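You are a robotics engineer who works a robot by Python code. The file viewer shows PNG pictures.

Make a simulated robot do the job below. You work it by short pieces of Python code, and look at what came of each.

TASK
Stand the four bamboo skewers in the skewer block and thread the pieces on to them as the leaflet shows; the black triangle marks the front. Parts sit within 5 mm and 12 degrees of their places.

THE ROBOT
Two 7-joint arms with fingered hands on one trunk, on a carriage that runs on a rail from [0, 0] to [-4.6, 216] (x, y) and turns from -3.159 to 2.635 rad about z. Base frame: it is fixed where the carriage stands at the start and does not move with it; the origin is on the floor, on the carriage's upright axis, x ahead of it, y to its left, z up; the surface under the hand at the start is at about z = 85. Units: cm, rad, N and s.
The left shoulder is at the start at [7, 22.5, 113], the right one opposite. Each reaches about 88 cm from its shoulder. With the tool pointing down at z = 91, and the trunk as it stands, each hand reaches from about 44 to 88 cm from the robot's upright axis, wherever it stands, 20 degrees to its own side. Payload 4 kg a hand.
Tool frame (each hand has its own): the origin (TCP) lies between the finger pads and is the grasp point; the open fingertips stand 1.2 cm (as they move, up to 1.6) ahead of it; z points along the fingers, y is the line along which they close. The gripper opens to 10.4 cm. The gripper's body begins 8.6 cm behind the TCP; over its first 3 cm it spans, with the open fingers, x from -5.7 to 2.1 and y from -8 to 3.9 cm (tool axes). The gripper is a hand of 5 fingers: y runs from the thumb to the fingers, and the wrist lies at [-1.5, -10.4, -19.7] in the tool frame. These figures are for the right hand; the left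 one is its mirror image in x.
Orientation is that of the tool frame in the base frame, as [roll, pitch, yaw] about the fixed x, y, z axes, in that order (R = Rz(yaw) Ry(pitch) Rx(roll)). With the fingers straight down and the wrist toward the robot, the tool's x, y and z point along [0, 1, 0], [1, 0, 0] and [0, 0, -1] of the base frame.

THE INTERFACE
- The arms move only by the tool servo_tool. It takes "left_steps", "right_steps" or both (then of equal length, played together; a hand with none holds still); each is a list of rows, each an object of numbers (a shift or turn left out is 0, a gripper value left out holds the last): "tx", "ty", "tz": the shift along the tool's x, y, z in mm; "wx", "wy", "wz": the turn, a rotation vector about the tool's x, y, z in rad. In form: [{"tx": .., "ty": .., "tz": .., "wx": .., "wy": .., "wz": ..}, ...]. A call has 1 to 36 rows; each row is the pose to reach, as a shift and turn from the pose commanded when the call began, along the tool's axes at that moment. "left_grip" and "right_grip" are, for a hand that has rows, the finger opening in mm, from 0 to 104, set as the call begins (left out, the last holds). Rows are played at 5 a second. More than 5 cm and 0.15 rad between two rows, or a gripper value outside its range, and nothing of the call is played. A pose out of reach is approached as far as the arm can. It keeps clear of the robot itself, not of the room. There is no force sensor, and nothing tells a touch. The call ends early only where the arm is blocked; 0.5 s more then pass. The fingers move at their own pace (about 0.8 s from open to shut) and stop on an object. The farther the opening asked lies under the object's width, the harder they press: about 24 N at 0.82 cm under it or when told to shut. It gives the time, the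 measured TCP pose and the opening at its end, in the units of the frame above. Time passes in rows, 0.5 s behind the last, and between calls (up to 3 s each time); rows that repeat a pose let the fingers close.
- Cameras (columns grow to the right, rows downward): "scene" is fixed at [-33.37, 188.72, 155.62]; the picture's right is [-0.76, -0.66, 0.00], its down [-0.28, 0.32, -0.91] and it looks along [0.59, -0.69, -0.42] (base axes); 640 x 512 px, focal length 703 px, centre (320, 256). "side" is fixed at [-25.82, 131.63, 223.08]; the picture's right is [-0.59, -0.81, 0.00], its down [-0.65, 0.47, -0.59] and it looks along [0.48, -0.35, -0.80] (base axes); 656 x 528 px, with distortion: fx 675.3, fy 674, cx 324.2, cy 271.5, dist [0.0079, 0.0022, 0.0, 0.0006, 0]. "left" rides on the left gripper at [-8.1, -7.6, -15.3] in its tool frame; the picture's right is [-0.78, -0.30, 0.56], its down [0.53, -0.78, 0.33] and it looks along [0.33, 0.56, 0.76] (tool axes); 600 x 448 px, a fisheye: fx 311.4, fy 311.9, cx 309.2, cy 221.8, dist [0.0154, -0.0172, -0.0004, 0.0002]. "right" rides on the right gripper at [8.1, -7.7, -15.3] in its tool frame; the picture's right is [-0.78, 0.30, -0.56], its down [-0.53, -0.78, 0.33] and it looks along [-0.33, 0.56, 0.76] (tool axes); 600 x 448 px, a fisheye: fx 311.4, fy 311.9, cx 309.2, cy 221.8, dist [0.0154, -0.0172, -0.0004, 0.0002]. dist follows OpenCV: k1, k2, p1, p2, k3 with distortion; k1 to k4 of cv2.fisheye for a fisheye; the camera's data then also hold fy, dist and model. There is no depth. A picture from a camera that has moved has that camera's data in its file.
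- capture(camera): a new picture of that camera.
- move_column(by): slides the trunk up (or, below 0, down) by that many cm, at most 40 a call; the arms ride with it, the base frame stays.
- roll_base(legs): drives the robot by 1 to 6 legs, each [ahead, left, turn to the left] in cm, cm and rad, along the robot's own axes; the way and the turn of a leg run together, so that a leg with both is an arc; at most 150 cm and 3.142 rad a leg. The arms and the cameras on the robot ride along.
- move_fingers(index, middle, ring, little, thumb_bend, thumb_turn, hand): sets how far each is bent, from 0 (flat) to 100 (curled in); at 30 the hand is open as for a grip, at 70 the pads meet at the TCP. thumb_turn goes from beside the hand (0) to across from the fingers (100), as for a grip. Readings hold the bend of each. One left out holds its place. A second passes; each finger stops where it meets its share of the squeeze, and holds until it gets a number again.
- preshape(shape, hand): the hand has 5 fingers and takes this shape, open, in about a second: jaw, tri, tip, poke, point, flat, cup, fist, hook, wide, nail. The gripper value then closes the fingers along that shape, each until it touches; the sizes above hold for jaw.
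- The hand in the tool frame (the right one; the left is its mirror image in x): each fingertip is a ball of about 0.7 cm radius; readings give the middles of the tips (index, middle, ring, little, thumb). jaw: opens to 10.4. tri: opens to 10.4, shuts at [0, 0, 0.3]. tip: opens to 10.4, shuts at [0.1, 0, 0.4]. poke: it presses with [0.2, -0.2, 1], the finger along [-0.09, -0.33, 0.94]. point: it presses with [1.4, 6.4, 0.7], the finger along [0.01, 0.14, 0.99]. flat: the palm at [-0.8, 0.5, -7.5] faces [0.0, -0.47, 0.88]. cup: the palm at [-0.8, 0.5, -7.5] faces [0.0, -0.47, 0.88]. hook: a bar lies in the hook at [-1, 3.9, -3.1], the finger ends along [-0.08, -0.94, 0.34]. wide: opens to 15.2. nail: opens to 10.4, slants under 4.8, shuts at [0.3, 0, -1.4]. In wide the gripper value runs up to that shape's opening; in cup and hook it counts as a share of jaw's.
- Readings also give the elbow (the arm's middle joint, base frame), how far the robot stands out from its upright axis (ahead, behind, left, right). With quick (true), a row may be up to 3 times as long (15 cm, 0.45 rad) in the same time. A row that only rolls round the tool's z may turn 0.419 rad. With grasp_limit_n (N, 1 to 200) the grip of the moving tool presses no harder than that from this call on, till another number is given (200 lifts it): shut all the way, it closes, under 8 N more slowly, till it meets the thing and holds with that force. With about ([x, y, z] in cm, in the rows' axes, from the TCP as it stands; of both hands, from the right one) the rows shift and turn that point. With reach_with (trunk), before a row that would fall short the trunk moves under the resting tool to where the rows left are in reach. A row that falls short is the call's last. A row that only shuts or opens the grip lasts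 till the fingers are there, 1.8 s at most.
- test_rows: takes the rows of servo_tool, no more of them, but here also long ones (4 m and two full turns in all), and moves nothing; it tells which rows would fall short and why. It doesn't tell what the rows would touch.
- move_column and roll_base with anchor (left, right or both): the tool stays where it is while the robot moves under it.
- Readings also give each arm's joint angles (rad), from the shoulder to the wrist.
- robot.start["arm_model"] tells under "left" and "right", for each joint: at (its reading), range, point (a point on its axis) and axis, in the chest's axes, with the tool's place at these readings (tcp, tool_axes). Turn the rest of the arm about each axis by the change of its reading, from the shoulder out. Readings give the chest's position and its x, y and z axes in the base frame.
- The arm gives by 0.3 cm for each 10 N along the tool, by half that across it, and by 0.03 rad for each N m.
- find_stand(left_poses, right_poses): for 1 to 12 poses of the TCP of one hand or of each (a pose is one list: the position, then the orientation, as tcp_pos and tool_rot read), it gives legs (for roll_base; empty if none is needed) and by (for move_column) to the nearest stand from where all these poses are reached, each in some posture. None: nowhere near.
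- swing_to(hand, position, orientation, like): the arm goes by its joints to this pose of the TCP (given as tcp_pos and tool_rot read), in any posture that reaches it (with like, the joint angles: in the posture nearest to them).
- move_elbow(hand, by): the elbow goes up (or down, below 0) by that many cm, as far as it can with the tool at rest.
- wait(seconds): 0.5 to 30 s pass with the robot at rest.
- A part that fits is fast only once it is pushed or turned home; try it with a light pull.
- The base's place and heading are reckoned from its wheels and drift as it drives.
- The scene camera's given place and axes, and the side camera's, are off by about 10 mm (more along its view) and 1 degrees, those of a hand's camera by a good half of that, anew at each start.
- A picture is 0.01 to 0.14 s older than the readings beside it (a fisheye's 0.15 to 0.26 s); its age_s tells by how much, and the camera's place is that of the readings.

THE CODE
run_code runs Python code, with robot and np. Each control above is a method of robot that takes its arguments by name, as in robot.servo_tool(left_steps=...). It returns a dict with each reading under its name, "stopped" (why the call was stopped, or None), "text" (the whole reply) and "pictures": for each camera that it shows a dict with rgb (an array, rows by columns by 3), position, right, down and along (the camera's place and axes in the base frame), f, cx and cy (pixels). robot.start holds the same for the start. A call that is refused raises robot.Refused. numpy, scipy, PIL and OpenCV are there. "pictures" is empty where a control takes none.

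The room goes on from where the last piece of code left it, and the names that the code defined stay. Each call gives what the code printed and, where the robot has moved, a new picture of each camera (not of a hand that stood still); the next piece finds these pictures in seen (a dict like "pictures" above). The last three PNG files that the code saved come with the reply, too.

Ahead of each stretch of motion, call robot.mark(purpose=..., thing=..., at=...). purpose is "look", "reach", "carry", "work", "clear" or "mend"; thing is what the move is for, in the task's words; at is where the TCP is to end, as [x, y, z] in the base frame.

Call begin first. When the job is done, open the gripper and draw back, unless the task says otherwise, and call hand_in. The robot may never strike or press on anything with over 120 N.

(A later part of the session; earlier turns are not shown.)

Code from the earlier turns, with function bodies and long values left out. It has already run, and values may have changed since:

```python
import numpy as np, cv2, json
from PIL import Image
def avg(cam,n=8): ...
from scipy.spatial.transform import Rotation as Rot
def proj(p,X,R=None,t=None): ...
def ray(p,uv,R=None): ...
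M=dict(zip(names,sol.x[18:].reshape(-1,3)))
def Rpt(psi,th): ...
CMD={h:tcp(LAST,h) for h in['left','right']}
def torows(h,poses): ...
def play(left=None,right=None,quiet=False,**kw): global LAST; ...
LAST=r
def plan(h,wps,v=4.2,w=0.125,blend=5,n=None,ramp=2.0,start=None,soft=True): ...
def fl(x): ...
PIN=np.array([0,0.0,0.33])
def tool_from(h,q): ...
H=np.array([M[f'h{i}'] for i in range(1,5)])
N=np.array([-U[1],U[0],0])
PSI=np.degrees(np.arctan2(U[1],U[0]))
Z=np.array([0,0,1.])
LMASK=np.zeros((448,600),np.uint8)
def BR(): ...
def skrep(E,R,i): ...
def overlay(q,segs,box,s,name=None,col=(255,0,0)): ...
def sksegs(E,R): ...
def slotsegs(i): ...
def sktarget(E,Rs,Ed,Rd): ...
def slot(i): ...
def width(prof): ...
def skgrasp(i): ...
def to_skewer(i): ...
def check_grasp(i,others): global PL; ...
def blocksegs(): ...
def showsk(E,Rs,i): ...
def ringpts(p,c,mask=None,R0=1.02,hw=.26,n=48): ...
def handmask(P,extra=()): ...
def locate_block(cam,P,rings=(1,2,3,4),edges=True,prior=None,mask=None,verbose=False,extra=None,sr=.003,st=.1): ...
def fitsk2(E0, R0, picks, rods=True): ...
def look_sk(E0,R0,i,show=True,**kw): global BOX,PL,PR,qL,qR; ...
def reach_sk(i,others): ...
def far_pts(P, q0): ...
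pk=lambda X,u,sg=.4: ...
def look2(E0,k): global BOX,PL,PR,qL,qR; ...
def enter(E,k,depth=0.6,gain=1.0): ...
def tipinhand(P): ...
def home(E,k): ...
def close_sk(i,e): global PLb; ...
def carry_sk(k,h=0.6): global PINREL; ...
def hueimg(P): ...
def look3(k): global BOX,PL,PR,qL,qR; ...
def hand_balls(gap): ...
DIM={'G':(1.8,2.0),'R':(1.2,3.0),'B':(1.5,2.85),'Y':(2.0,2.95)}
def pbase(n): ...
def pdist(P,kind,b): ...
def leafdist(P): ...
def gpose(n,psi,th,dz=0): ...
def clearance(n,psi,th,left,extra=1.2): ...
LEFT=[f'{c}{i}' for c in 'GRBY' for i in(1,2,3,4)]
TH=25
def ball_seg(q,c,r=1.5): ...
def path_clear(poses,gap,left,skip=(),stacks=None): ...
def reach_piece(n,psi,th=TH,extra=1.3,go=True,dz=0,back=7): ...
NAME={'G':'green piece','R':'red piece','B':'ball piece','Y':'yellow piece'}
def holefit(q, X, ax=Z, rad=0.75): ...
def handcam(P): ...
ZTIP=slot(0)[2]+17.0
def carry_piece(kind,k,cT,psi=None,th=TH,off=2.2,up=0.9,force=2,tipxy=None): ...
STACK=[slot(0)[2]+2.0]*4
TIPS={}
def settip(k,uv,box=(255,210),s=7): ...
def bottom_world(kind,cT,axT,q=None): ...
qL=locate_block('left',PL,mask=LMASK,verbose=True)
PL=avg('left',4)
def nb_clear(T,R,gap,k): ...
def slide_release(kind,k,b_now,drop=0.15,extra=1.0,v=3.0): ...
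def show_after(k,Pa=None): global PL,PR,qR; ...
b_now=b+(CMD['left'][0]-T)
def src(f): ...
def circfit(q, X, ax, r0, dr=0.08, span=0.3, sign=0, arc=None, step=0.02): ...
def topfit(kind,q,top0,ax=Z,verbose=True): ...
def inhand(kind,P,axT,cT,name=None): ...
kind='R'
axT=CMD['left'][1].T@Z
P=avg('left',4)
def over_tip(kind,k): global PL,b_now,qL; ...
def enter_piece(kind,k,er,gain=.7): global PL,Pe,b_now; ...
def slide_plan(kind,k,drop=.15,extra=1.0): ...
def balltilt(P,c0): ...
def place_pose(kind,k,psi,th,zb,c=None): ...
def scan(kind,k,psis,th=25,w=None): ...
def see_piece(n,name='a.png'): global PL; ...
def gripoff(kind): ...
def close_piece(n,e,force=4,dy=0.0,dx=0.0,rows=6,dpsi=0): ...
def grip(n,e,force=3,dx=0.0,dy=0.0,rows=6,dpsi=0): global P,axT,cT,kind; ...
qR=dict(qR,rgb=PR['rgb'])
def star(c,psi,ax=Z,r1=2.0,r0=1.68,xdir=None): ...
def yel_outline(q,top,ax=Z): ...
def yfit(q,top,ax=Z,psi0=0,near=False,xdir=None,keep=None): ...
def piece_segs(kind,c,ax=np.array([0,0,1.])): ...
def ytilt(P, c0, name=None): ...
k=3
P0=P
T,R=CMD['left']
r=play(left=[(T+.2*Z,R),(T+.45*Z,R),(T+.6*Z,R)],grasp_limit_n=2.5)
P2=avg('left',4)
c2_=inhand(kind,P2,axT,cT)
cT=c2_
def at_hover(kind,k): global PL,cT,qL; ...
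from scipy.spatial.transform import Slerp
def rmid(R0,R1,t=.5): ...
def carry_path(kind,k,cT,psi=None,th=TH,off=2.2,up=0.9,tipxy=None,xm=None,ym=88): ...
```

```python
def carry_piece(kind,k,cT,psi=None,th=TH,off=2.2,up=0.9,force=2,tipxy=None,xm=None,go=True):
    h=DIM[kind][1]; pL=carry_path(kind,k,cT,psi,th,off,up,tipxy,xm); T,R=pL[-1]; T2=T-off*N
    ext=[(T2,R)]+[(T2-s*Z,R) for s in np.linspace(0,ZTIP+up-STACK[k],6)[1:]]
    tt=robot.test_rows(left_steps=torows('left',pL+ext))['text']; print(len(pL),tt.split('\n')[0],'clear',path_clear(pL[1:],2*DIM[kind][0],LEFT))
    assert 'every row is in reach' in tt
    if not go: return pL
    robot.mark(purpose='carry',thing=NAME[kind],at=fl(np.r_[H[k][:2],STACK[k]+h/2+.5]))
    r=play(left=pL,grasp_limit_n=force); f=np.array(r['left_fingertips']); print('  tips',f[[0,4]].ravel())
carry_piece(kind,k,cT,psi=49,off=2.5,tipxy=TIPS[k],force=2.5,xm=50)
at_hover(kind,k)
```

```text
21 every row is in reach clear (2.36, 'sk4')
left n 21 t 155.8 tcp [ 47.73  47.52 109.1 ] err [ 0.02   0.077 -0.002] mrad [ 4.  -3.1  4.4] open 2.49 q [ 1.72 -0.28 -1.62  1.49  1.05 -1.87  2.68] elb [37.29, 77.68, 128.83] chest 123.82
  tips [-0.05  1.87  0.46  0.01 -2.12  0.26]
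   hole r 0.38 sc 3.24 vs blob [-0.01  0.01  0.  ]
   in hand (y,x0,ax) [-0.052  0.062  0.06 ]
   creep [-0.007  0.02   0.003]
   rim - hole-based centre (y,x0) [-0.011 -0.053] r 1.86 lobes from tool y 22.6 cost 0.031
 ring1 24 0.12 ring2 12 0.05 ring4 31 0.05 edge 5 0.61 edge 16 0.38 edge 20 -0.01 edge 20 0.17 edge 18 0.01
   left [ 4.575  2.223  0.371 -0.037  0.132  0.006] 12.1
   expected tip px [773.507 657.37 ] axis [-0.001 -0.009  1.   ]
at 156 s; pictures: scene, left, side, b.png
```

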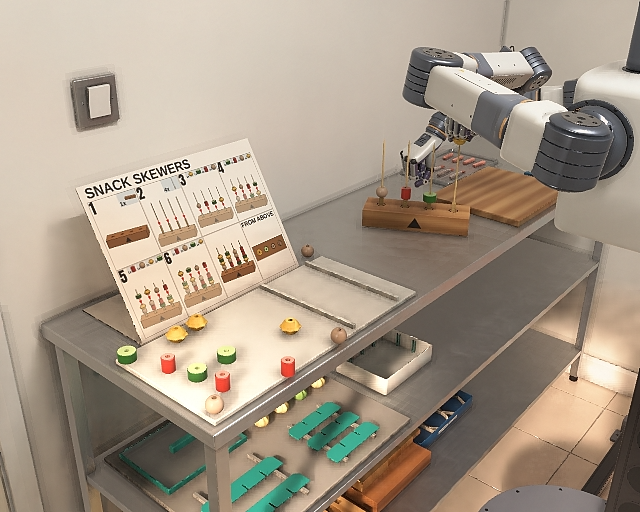

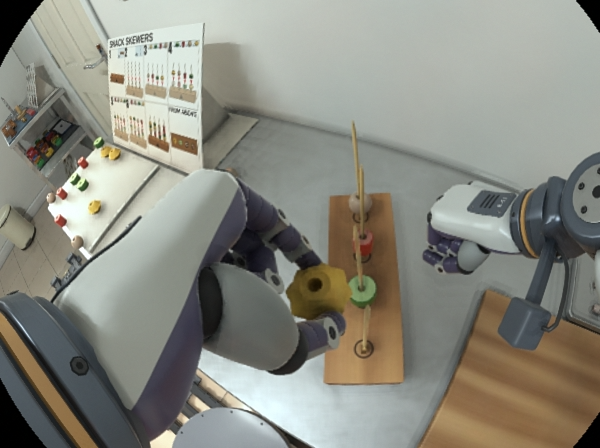

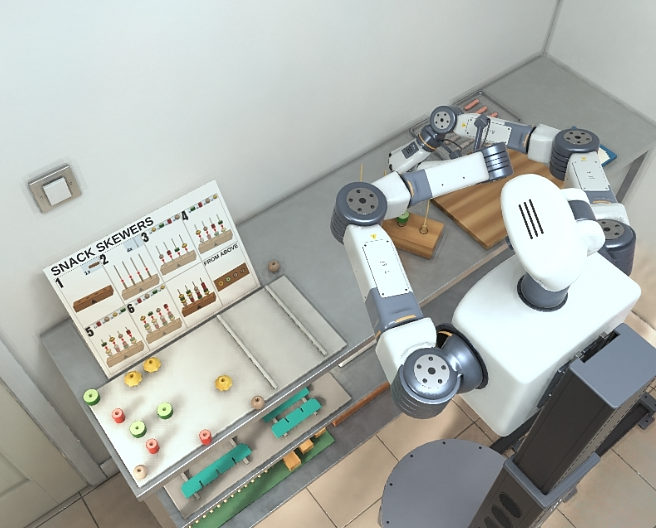

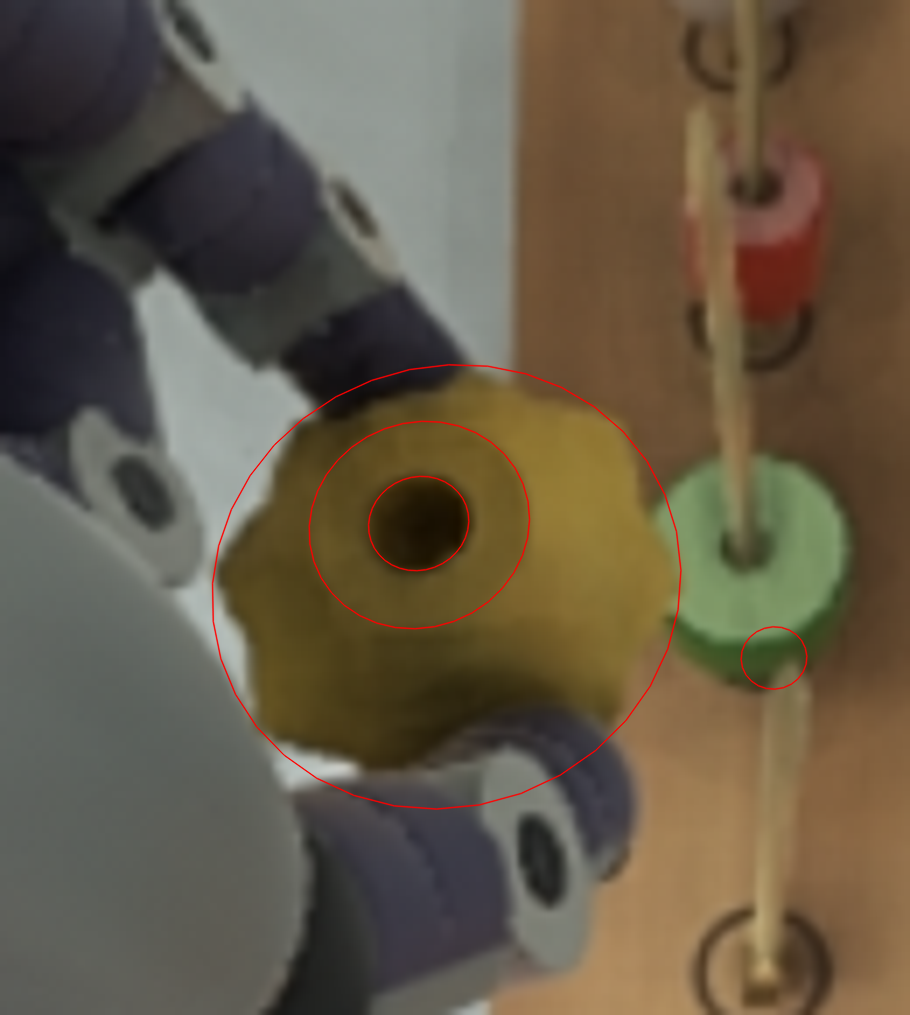

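```python
settip(k,(790,670))
er=over_tip(kind,k)
if np.hypot(*er[:2])<.22:
    enter_piece(kind,k,er); print(slide_plan(kind,k,extra=.3))
```

```text
tip 4 lean (u,n) [-0.102 -0.58 ]
left n 6 t 157.1 tcp [ 48.78  45.   108.7 ] err [-0.121  0.2   -0.036] mrad [ 2.7 -4.6  1.4] open 2.49 q [ 1.72 -0.35 -1.64  1.36  1.04 -1.82  2.63] elb [36.38, 75.28, 128.14] chest 123.95
   bottom - tip (u,n,z) [-0.133 -0.169  0.501]
left n 8 t 159.0 tcp [ 48.86  45.15 104.32] err [-0.02   0.073  0.005] mrad [ 2.7 -4.6  1.4] open 2.52 q [ 1.6  -0.35 -1.67  1.36  0.93 -1.82  2.65] elb [36.69, 75.51, 124.92] chest 124.11
((1.06, 'G@3'), (0.95, 'G@3'))
at 159 s; pictures: scene, left, side, b.png
```

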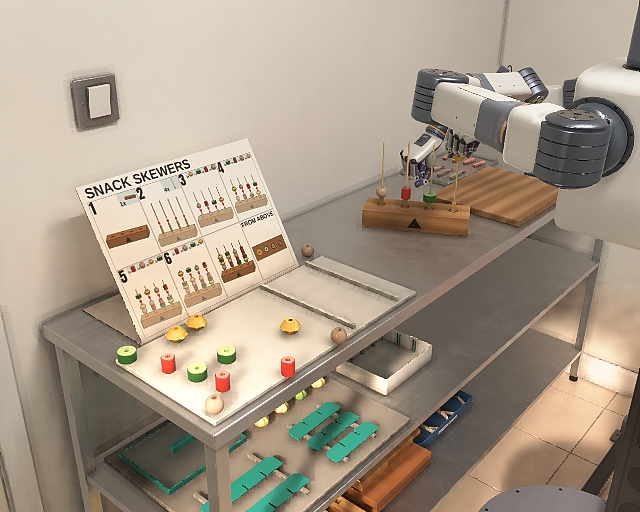

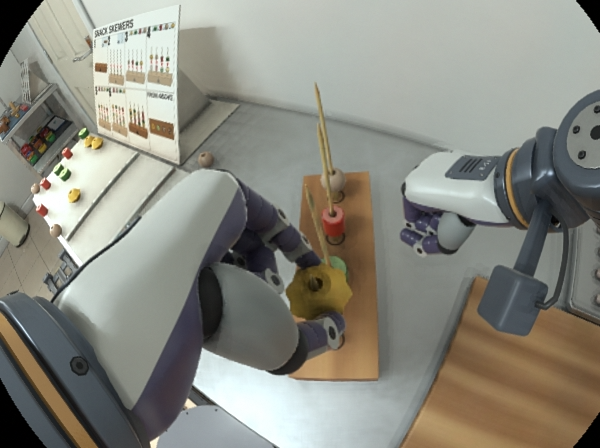

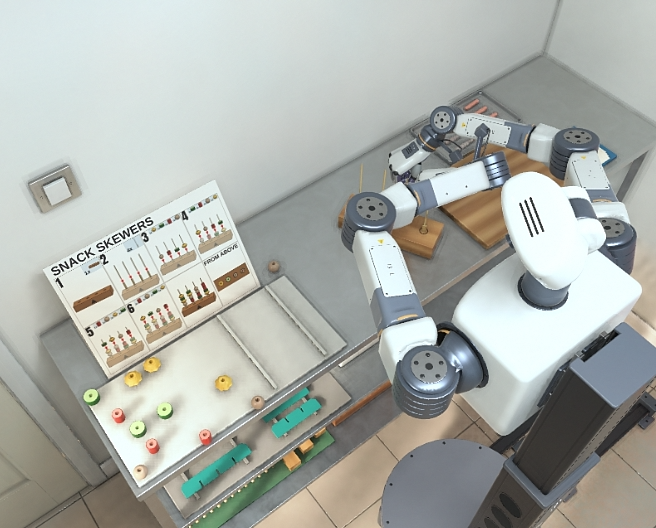

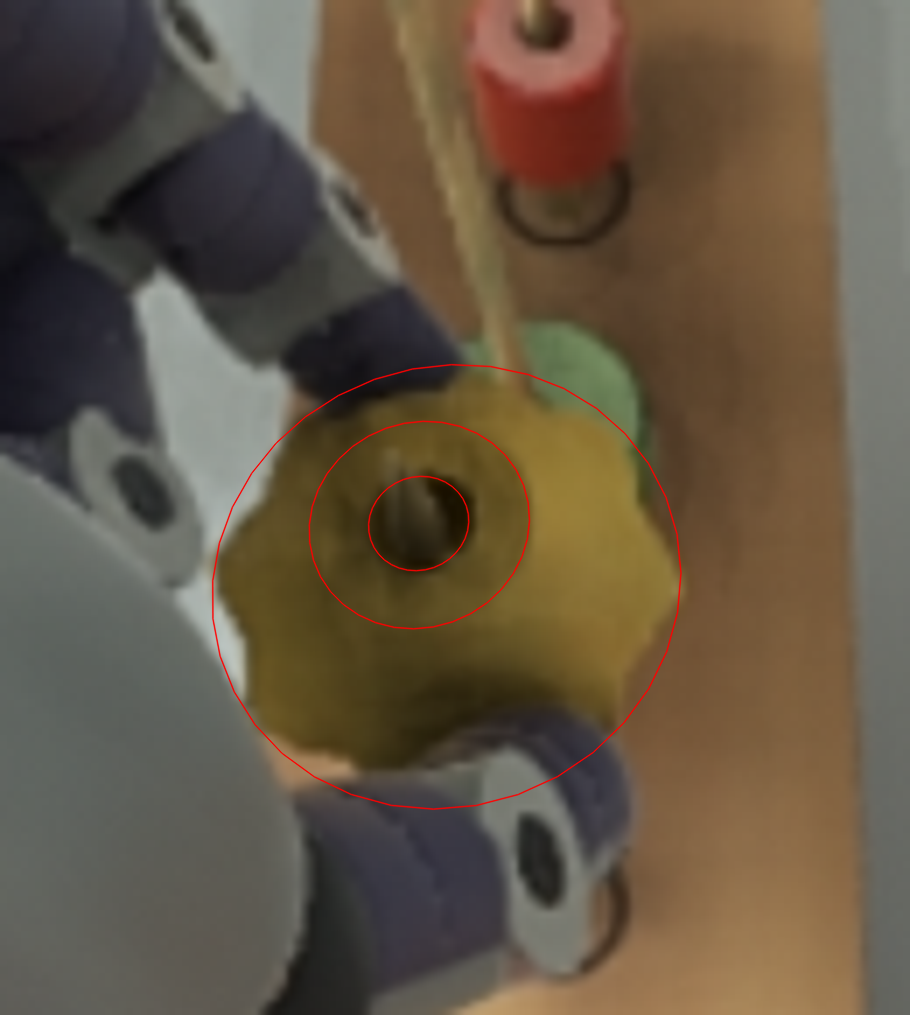

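```python
Pa=slide_release(kind,k,b_now,drop=0.35,extra=0.4); show_after(k,Pa)
```

```text
slide clear (1.08, 'G@3') open (0.93, 'G@3')
left n 7 t 160.9 tcp [48.75 45.77 93.44] err [-0.006  0.24  -0.145] mrad [ 2.7 -4.6  1.4] open 2.48 q [ 1.22 -0.32 -1.64  1.31  0.52 -1.83  2.57] elb [35.09, 76.18, 112.94] chest 123.89
   [-0.05, 1.87, 0.46] [0.01, -2.12, 0.26]
left n 1 t 162.2 tcp [48.75 45.76 93.43] err [-0.006  0.23  -0.155] mrad [ 2.7 -4.6  1.4] open 4.37 q [ 1.22 -0.33 -1.64  1.31  0.52 -1.83  2.57] elb [35.35, 76.06, 112.66] chest 123.88
at 162 s; pictures: scene, left, side, a.png
```

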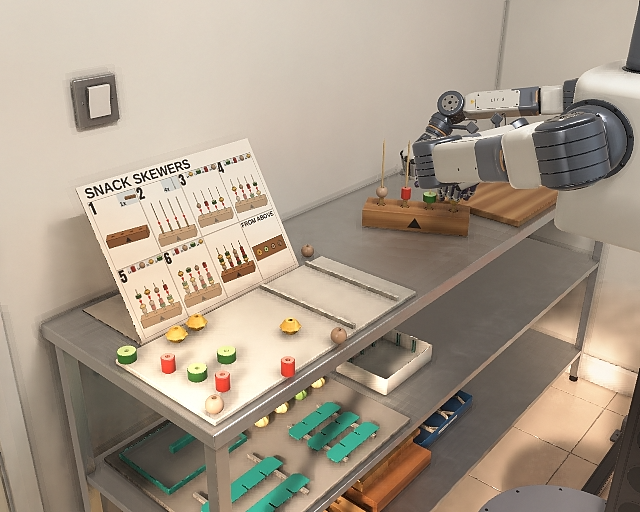

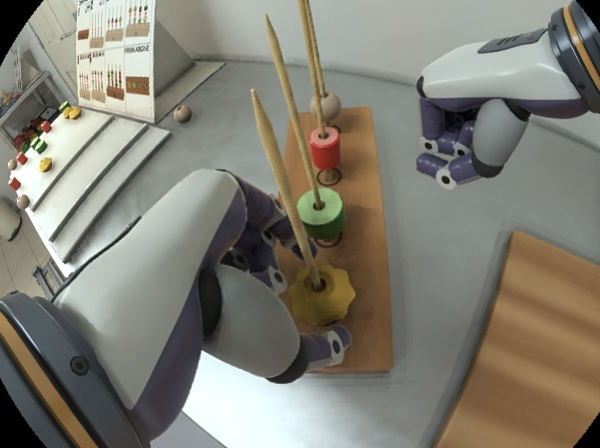

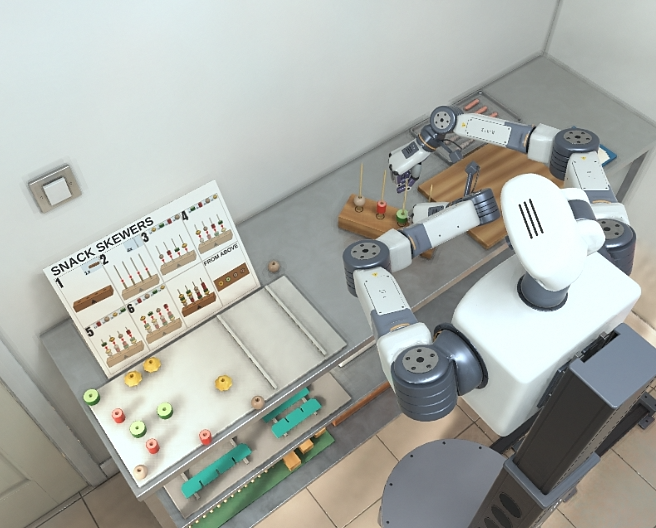

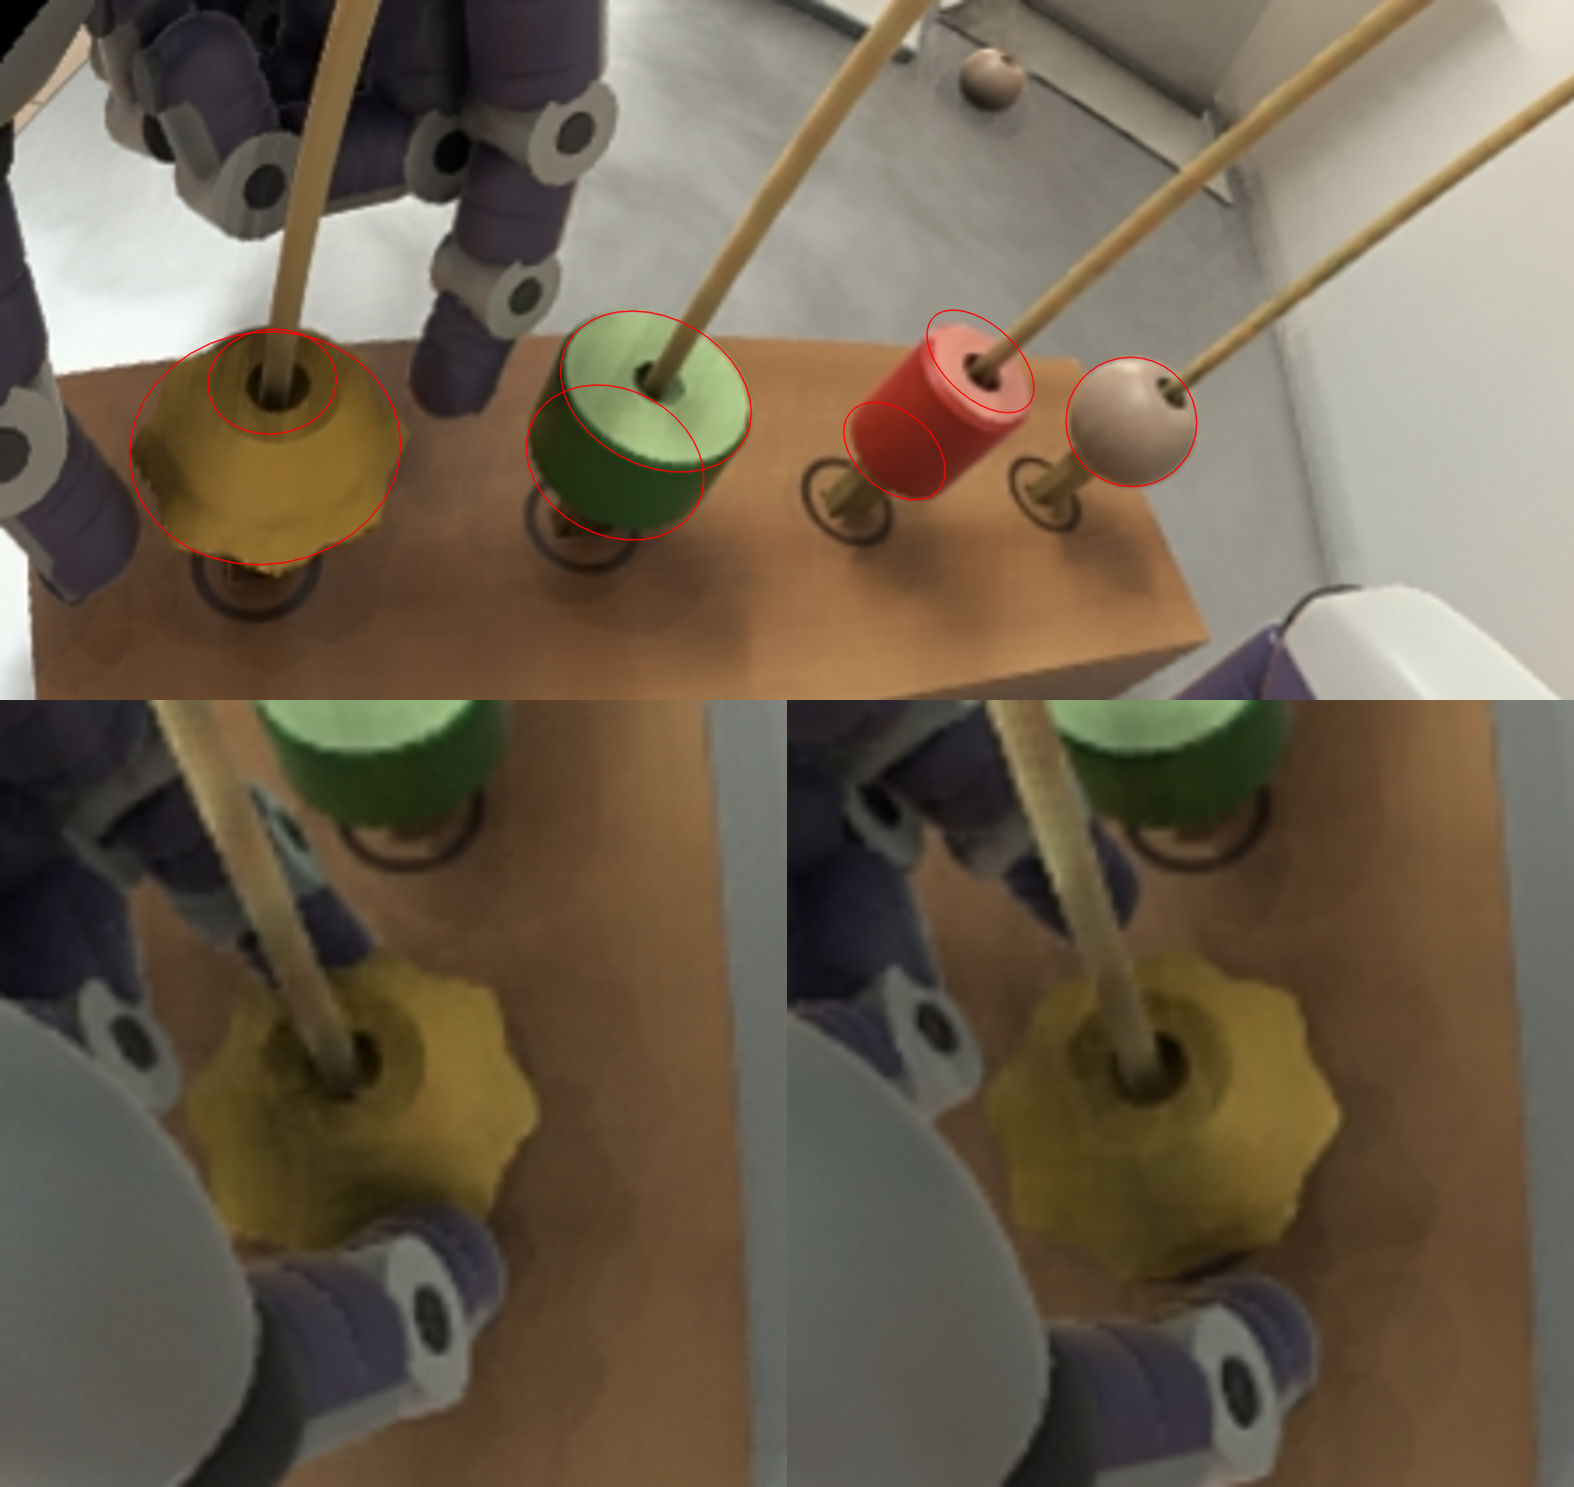

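```python
def reach_path(n,psi,th=TH,dz=0,back=6,xm=None,ym=85,lift=2.0):
    T,R=gpose(n,psi,th,dz); T0,R0=CMD['left']; x0=np.cross(Z,R0[:,1])
    w1=T0+back*x0+lift*Z; w2=T+7*Z
    if xm is None: return plan('left',[(w1,R0),(w2,R),(T,R)],blend=[3.5,4.2])
    t=(w1[1]-ym)/(w1[1]-w2[1]); wm=np.array([xm,ym,w1[2]+t*(w2[2]-w1[2])])
    return plan('left',[(w1,R0),(wm,rmid(R0,R,t)),(w2,R),(T,R)],blend=[3.5,18,4.2])
def reach_piece(n,psi,th=TH,extra=1.2,go=True,dz=0,back=6,xm=None,lift=2.0,gap=None):
    gap=2*DIM[n[0]][0]+extra if gap is None else gap; pL=reach_path(n,psi,th,dz,back,xm,lift=lift); T,R=pL[-1]
    tt=robot.test_rows(left_steps=torows('left',pL))['text']; g0=LAST['left_opening']
    print(n,len(pL),tt.split('\n')[0][:250],'clear',path_clear(pL[2:],gap,LEFT,(n,)),'own',path_clear(pL[-8:],gap,[n]),'block',[nb_clear(t,R_,gap,-1) for t,R_ in pL[:4]])
    if not go: return pL
    assert 'every row is in reach' in tt
    robot.mark(purpose='reach',thing=NAME[n[0]],at=fl(T))
    r=play(left=pL,left_grip=round(gap*10))
qL=locate_block('left',PL,mask=LMASK,verbose=True)
for j in range(4):
    t0=np.r_[slot(j)[:2],STACK[j]]; out=[]
    for q_ in (qL,qR):
        t,hr,sc=circfit(q_,t0,Z,.41,.03,.25,sign=1); out.append((q_,proj(q_,t)[0])); print(j,(t-t0).round(2),round(sc,2),end=' | ')
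    A=np.zeros((3,3)); b_=np.zeros(3)
    for q_,uv in out:
        d=ray(q_,uv); d=d/np.linalg.norm(d); Pm=np.eye(3)-np.outer(d,d); A+=Pm; b_+=Pm@q_['position']
    print(np.linalg.solve(A,b_)-t0)
for n in ['R2','R3','R4','G2','G3','G4']:
    print(n,[(p,round(float(clearance(n,p,25,LEFT)[0]),2),clearance(n,p,25,LEFT)[1]) for p in (20,30,40,50,60,70)])
_=reach_piece('R3',40,go=False); _=reach_piece('R3',40,go=False,xm=47); _=reach_piece('R2',40,go=False)
```

```text
ring1 9 0.41 ring2 28 0.09 ring3 21 0.12 edge 17 0.53 edge 20 0.3 edge 20 0.2 edge 12 0.05
   left [ 1.426 -2.644 -2.19   0.038 -0.059 -0.078] 16.45
0 [-0.03 -0.09  0.  ] 1.65 | 0 [-0.   -0.11  0.  ] 2.43 | [ 0.054 -0.033 -0.059]
1 [-0.   -0.24  0.  ] 2.38 | 1 [ 0.04 -0.29  0.  ] 2.88 | [ 0.099 -0.166 -0.104]
2 [-0.04  0.13  0.  ] 2.85 | 2 [0.01 0.11 0.  ] 2.8 | [ 0.014  0.177 -0.081]
3 [ 0.15 -0.11  0.  ] 2.64 | 3 [ 0.11 -0.05  0.  ] 3.23 | [ 0.13  -0.137  0.104]
R2 [(20, 0.22, 'G4'), (30, 0.16, 'G4'), (40, 0.26, 'G4'), (50, 0.48, 'G4'), (60, 0.81, 'G4'), (70, 1.23, 'G4')]
R3 [(20, 0.71, 'G4'), (30, 0.93, 'B2'), (40, 0.5, 'B2'), (50, 0.29, 'B2'), (60, 0.44, 'B2'), (70, 0.55, 'B2')]
R4 [(20, 4.39, 'R3'), (30, 4.91, 'R3'), (40, 5.36, 'R3'), (50, 5.4, 'R3'), (60, 5.61, 'R3'), (70, 5.98, 'R3')]
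G2 [(20, 2.61, 'R2'), (30, 2.35, 'R2'), (40, 2.16, 'R2'), (50, 2.09, 'R2'), (60, 2.25, 'R2'), (70, 2.61, 'R2')]
G3 [(20, 0.69, 'G4'), (30, 0.69, 'G4'), (40, 0.89, 'G4'), (50, 0.42, 'R3'), (60, 0.18, 'R3'), (70, 0.5, 'R3')]
G4 [(20, -0.32, 'R3'), (30, -0.22, 'R3'), (40, 0.08, 'R3'), (50, 0.55, 'R3'), (60, 1.14, 'R3'), (70, 0.89, 'R3')]
R3 26 every row is in reach clear (0.5, 'B2') own (0.48, 'R3') block [(-0.16, 'Y@4'), (1.84, 'Y@4'), (4.77, 'Y@4'), (7.64, 'Y@4')]
R3 26 every row is in reach clear (0.5, 'B2') own (0.48, 'R3') block [(-0.16, 'Y@4'), (1.85, 'Y@4'), (4.61, 'Y@4'), (7.27, 'Y@4')]
R2 26 every row is in reach clear (0.26, 'G4') own (0.48, 'R2') block [(-0.14, 'Y@4'), (1.93, 'Y@4'), (4.75, 'Y@4'), (7.53, 'Y@4')]
at 162 s; pictures: scene, side
```

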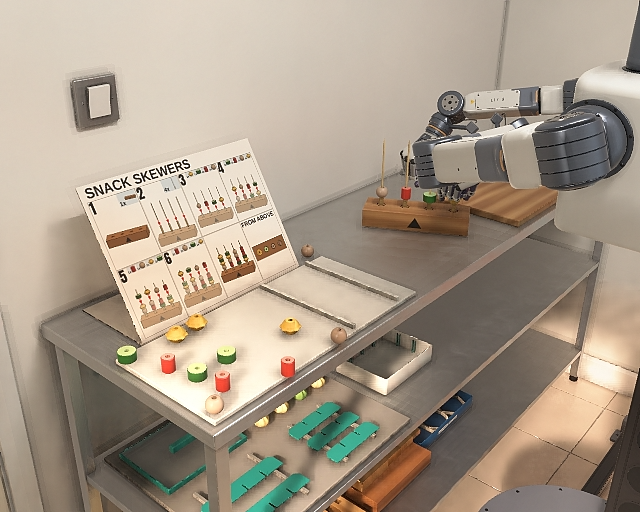

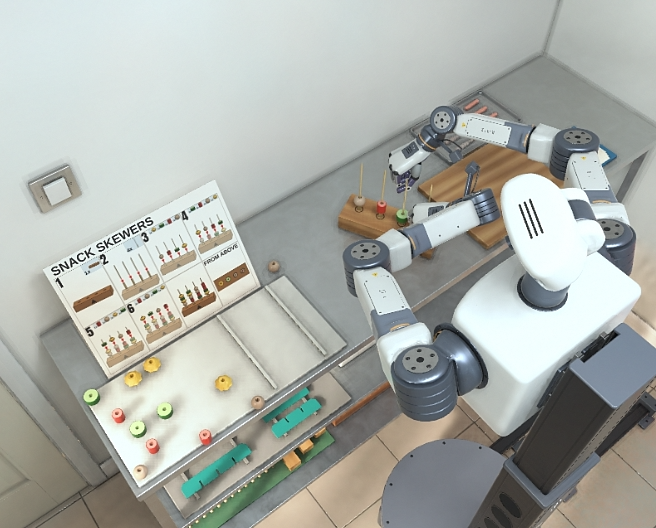

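```python
STACK[3]+=.08
for psi in (30,40,50):
    for xm in (None,46,50):
        print(psi,xm,end=' '); _=reach_piece('R4',psi,go=False,xm=xm,gap=4.0)
for psi in (30,45):
    for xm in (None,46,50):
        print(psi,xm,end=' '); _=reach_piece('B3',psi,go=False,xm=xm,gap=4.0)
print(M['R4'],M['B3'],M['B2'],{k_:v for k_,v in M.items() if k_.startswith('t')})
```

```text
30 None R4 23 left hand would fall short: row 11, 12, 13, 14, 15, 16, 17, 18, 19, 20, 21 (row 11: joint 4 at its end (1 is at the shoulder); short by 3.1 cm and 0.017 rad; another posture of the arm reaches the last pose; with reach_with the robot looks for a plac clear (4.91, 'R3') own (0.7, 'R4') block [(0.04, 'Y@4'), (2.06, 'Y@4'), (5.09, 'Y@4'), (8.2, 'Y@4')]
30 46 R4 23 every row is in reach clear (4.91, 'R3') own (0.7, 'R4') block [(0.05, 'Y@4'), (2.08, 'Y@4'), (4.88, 'Y@4'), (7.71, 'Y@4')]
30 50 R4 24 every row is in reach clear (4.91, 'R3') own (0.7, 'R4') block [(0.03, 'Y@4'), (1.96, 'Y@4'), (4.54, 'Y@4'), (7.0, 'Y@4')]
40 None R4 23 left hand would fall short: row 11, 12, 13, 14, 15, 16, 17, 18, 19, 20, 21 (row 11: joint 4 at its end (1 is at the shoulder); short by 2.1 cm and 0.0 rad; another posture of the arm reaches the last pose; with reach_with the robot looks for a place  clear (5.24, 'R3') own (0.7, 'R4') block [(0.04, 'Y@4'), (2.06, 'Y@4'), (5.08, 'Y@4'), (8.16, 'Y@4')]
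40 46 R4 23 every row is in reach clear (5.24, 'R3') own (0.7, 'R4') block [(0.05, 'Y@4'), (2.08, 'Y@4'), (4.86, 'Y@4'), (7.66, 'Y@4')]
40 50 R4 24 every row is in reach clear (5.1, 'Y3') own (0.7, 'R4') block [(0.03, 'Y@4'), (1.96, 'Y@4'), (4.53, 'Y@4'), (6.96, 'Y@4')]
50 None R4 23 left hand would fall short: row 11, 12, 13, 14, 15, 16, 17, 18, 19, 20, 21, 22 (row 11: joint 4 at its end (1 is at the shoulder); short by 1.1 cm and 0.0 rad; another posture of the arm reaches the last pose; with reach_with the robot looks for a pl clear (5.26, 'B3') own (0.7, 'R4') block [(0.04, 'Y@4'), (2.06, 'Y@4'), (5.06, 'Y@4'), (8.11, 'Y@4')]
50 46 R4 23 every row is in reach clear (5.26, 'R3') own (0.7, 'R4') block [(0.05, 'Y@4'), (2.07, 'Y@4'), (4.84, 'Y@4'), (7.62, 'Y@4')]
50 50 R4 24 every row is in reach clear (5.13, 'Y3') own (0.7, 'R4') block [(0.03, 'Y@4'), (1.96, 'Y@4'), (4.51, 'Y@4'), (6.92, 'Y@4')]
30 None B3 20 left hand would fall short: row 10, 11, 12, 13, 14, 15, 16, 17, 18, 19, 20 (row 10: joint 4 at its end (1 is at the shoulder); short by 0.4 cm and 0.0 rad; another posture of the arm reaches the last pose; with reach_with the robot looks for a place  clear (3.43, 'Y3') own (0.38, 'B3') block [(0.04, 'Y@4'), (2.03, 'Y@4'), (5.07, 'Y@4'), (8.18, 'Y@4')]
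30 46 B3 20 every row is in reach clear (3.43, 'Y3') own (0.38, 'B3') block [(0.05, 'Y@4'), (2.07, 'Y@4'), (4.88, 'Y@4'), (7.71, 'Y@4')]
30 50 B3 21 every row is in reach clear (3.43, 'Y3') own (0.38, 'B3') block [(0.03, 'Y@4'), (1.96, 'Y@4'), (4.54, 'Y@4'), (7.0, 'Y@4')]
45 None B3 20 left hand would fall short: row 11, 12, 13, 14, 15, 16, 17, 18, 19, 20 (row 11: joint 4 at its end (1 is at the shoulder); short by 2.9 cm and 0.0 rad; another posture of the arm reaches the last pose; with reach_with the robot looks for a place from clear (3.94, 'Y3') own (0.38, 'B3') block [(0.04, 'Y@4'), (2.02, 'Y@4'), (5.04, 'Y@4'), (8.1, 'Y@4')]
45 46 B3 20 every row is in reach clear (3.94, 'Y3') own (0.38, 'B3') block [(0.05, 'Y@4'), (2.07, 'Y@4'), (4.84, 'Y@4'), (7.62, 'Y@4')]
45 50 B3 21 every row is in reach clear (3.94, 'Y3') own (0.38, 'B3') block [(0.03, 'Y@4'), (1.96, 'Y@4'), (4.51, 'Y@4'), (6.92, 'Y@4')]
[ 34.759 118.947  88.694] [ 35.006 105.596  87.107] [ 36.304 133.655  87.134] {'t1': array([57.242, 83.391, 86.948]), 't2': array([51.131, 83.146, 87.024]), 't3': array([45.109, 83.053, 87.015]), 't4': array([39.121, 82.913, 87.051])}
at 162 s; pictures: scene, side
```

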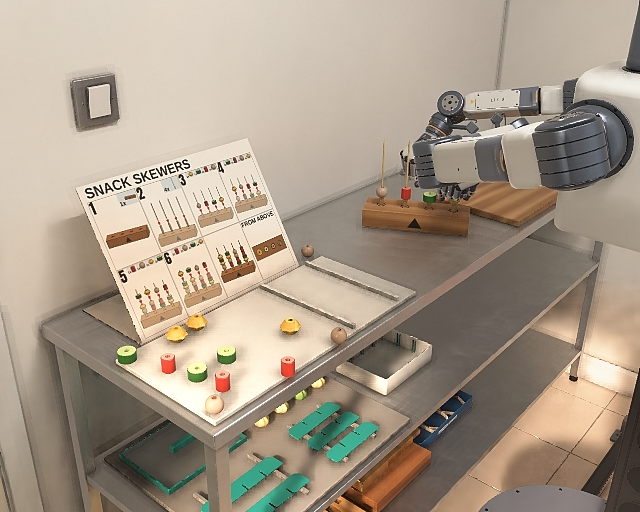

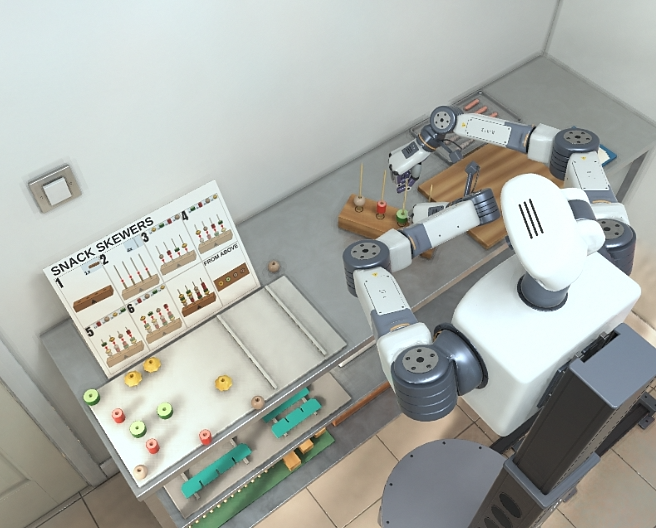

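```python
M['R4']=M['R4']+np.array([-.05,-.15,0])
reach_piece('R4',45,xm=48,gap=4.4)
e,q,c=see_piece('R4')
```

```text
R4 24 every row is in reach clear (5.24, 'Y3') own (0.9, 'R4') block [(0.21, 'Y@4'), (2.05, 'Y@4'), (4.58, 'Y@4'), (7.0, 'Y@4')]
left n 24 t 167.4 tcp [ 34.79 118.98  87.62] err [0.18  0.084 0.031] mrad [ 1.9 -1.4 -1.1] open 4.41 q [ 1.3   1.9  -2.03  2.03  0.24 -0.37  2.04] elb [-4.41, 121.38, 125.4] chest 123.75
   hole r 0.40 sc 2.48 vs blob [ 0.1  -0.07  0.  ] | rim r 1.09 sc 2.77 d [-0.    0.06  0.  ]
  moved from map [0.059 0.036 0.   ] centre - pin (y,x0,z) [-0.032 -0.022 -0.13 ]
at 167 s; pictures: scene, left, side, a.png
```

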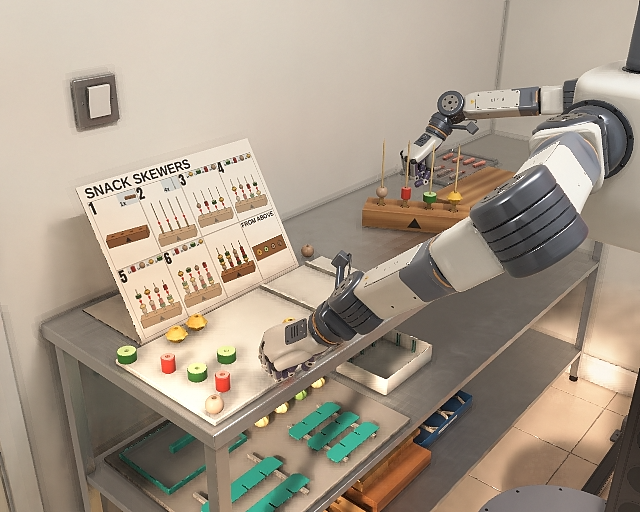

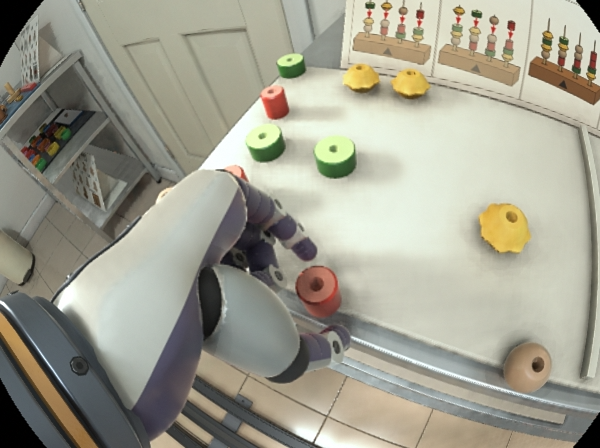

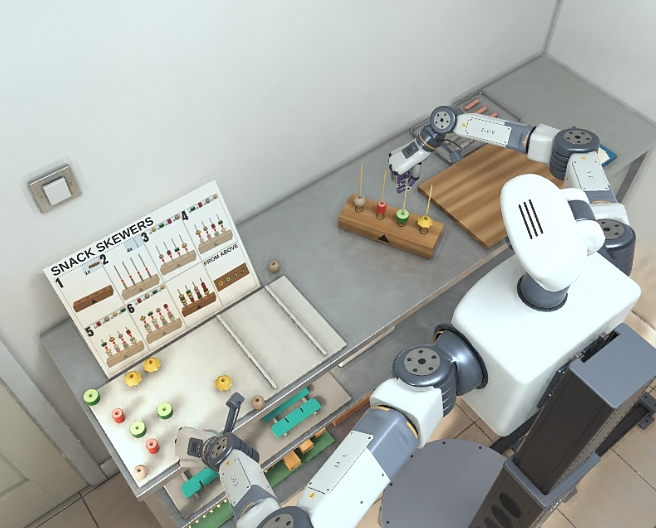

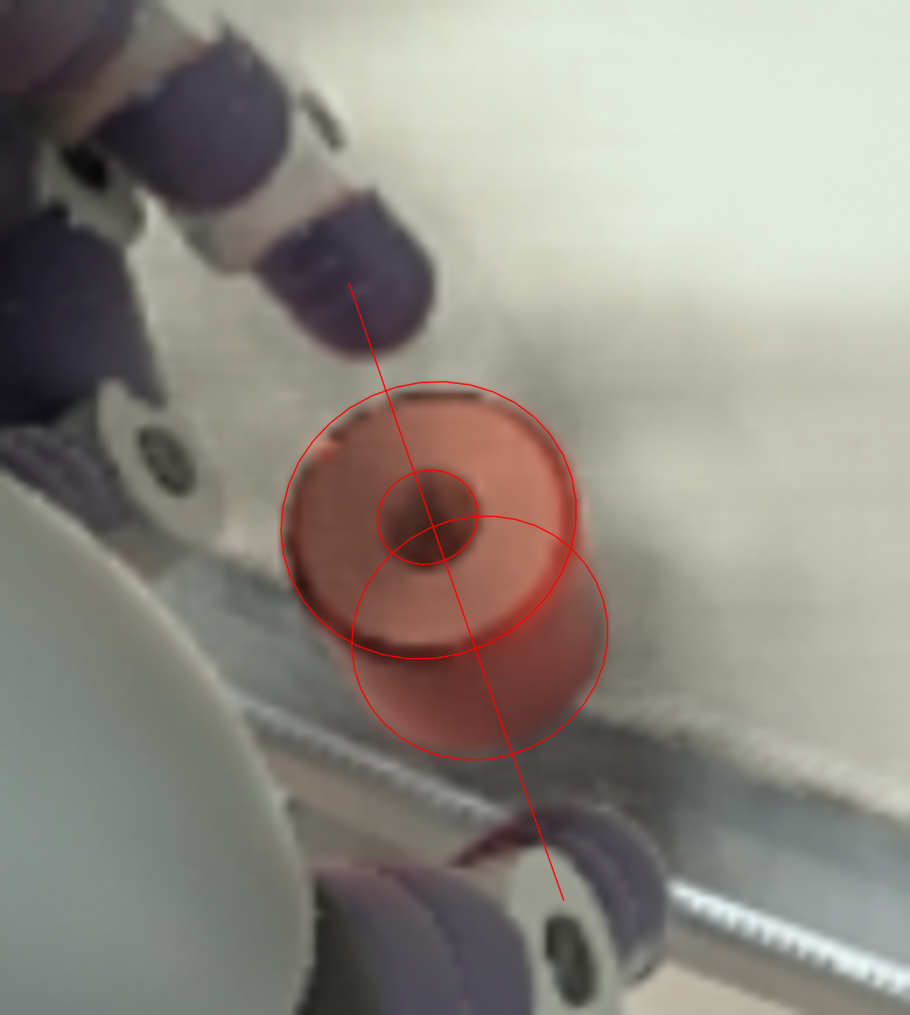

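```python
def held_ok(kind):
    x0=np.cross(axT,[0,1,0]); d=cT-PIN; op=LAST['left_opening']; ok=abs(d@x0)<.27 and abs(d[1])<.45 and abs(op-{'R':1.68,'B':2.05,'Y':2.35,'G':2.5}[kind])<.4
    print('   held ok' if ok else '   CHECK GRIP',op); return ok
grip('R4',e,force=3,dy=.13,rows=8); k=2
Image.open('b.png').save('a.png')
if held_ok(kind):
    carry_piece(kind,k,cT,tipxy=TIPS[k],xm=50); at_hover(kind,k)
```

```text
left n 8 t 170.2 tcp [ 34.66 119.08  87.49] err [ 0.036  0.2   -0.069] mrad [ 3.2 -2.7 -1.3] open 1.95 q [ 1.3   1.9  -2.03  2.02  0.24 -0.37  2.04] elb [-4.1, 121.33, 125.08] chest 123.75
  shift [ 0.014 -0.016 -0.03 ] tips [-0.13  1.42  0.45  0.   -2.09  0.25] gap 3.51
   hole r 0.41 sc 2.37 vs blob [-0.12  0.01  0.05] | rim r 1.12 sc 2.70 d [ 0.    0.07 -0.  ]
   in hand (y,x0,ax) [-0.164  0.041 -0.1  ]
   held ok 1.95
22 every row is in reach clear (2.64, 'sk3')
left n 22 t 175.1 tcp [ 52.91  50.73 109.49] err [-0.088  0.16   0.038] mrad [-1.7 -0.3 -4.3] open 1.75 q [ 1.56 -0.03 -1.48  1.62  0.8  -1.68  2.21] elb [39.08, 85.81, 123.94] chest 123.92
  tips [-0.07  1.63  0.53  0.   -2.02  0.37]
   hole r 0.34 sc 2.80 vs blob [-0.08 -0.02  0.04] | rim r 1.10 sc 2.65 d [ 0.12  0.04 -0.05]
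   in hand (y,x0,ax) [-0.087 -0.003 -0.1  ]
   creep [-0.04   0.076  0.019]
 ring1 10 0.11 edge 15 0.36 edge 20 -0.2 edge 20 0.06 edge 20 -0.06 edge 12 0.07
   left [0.208 0.726 0.28  0.032 0.037 0.017] 5.21
   expected tip px [710.206 591.256] axis [0.001 0.001 1.   ]
at 175 s; pictures: scene, left, side, a.png, b.png
```

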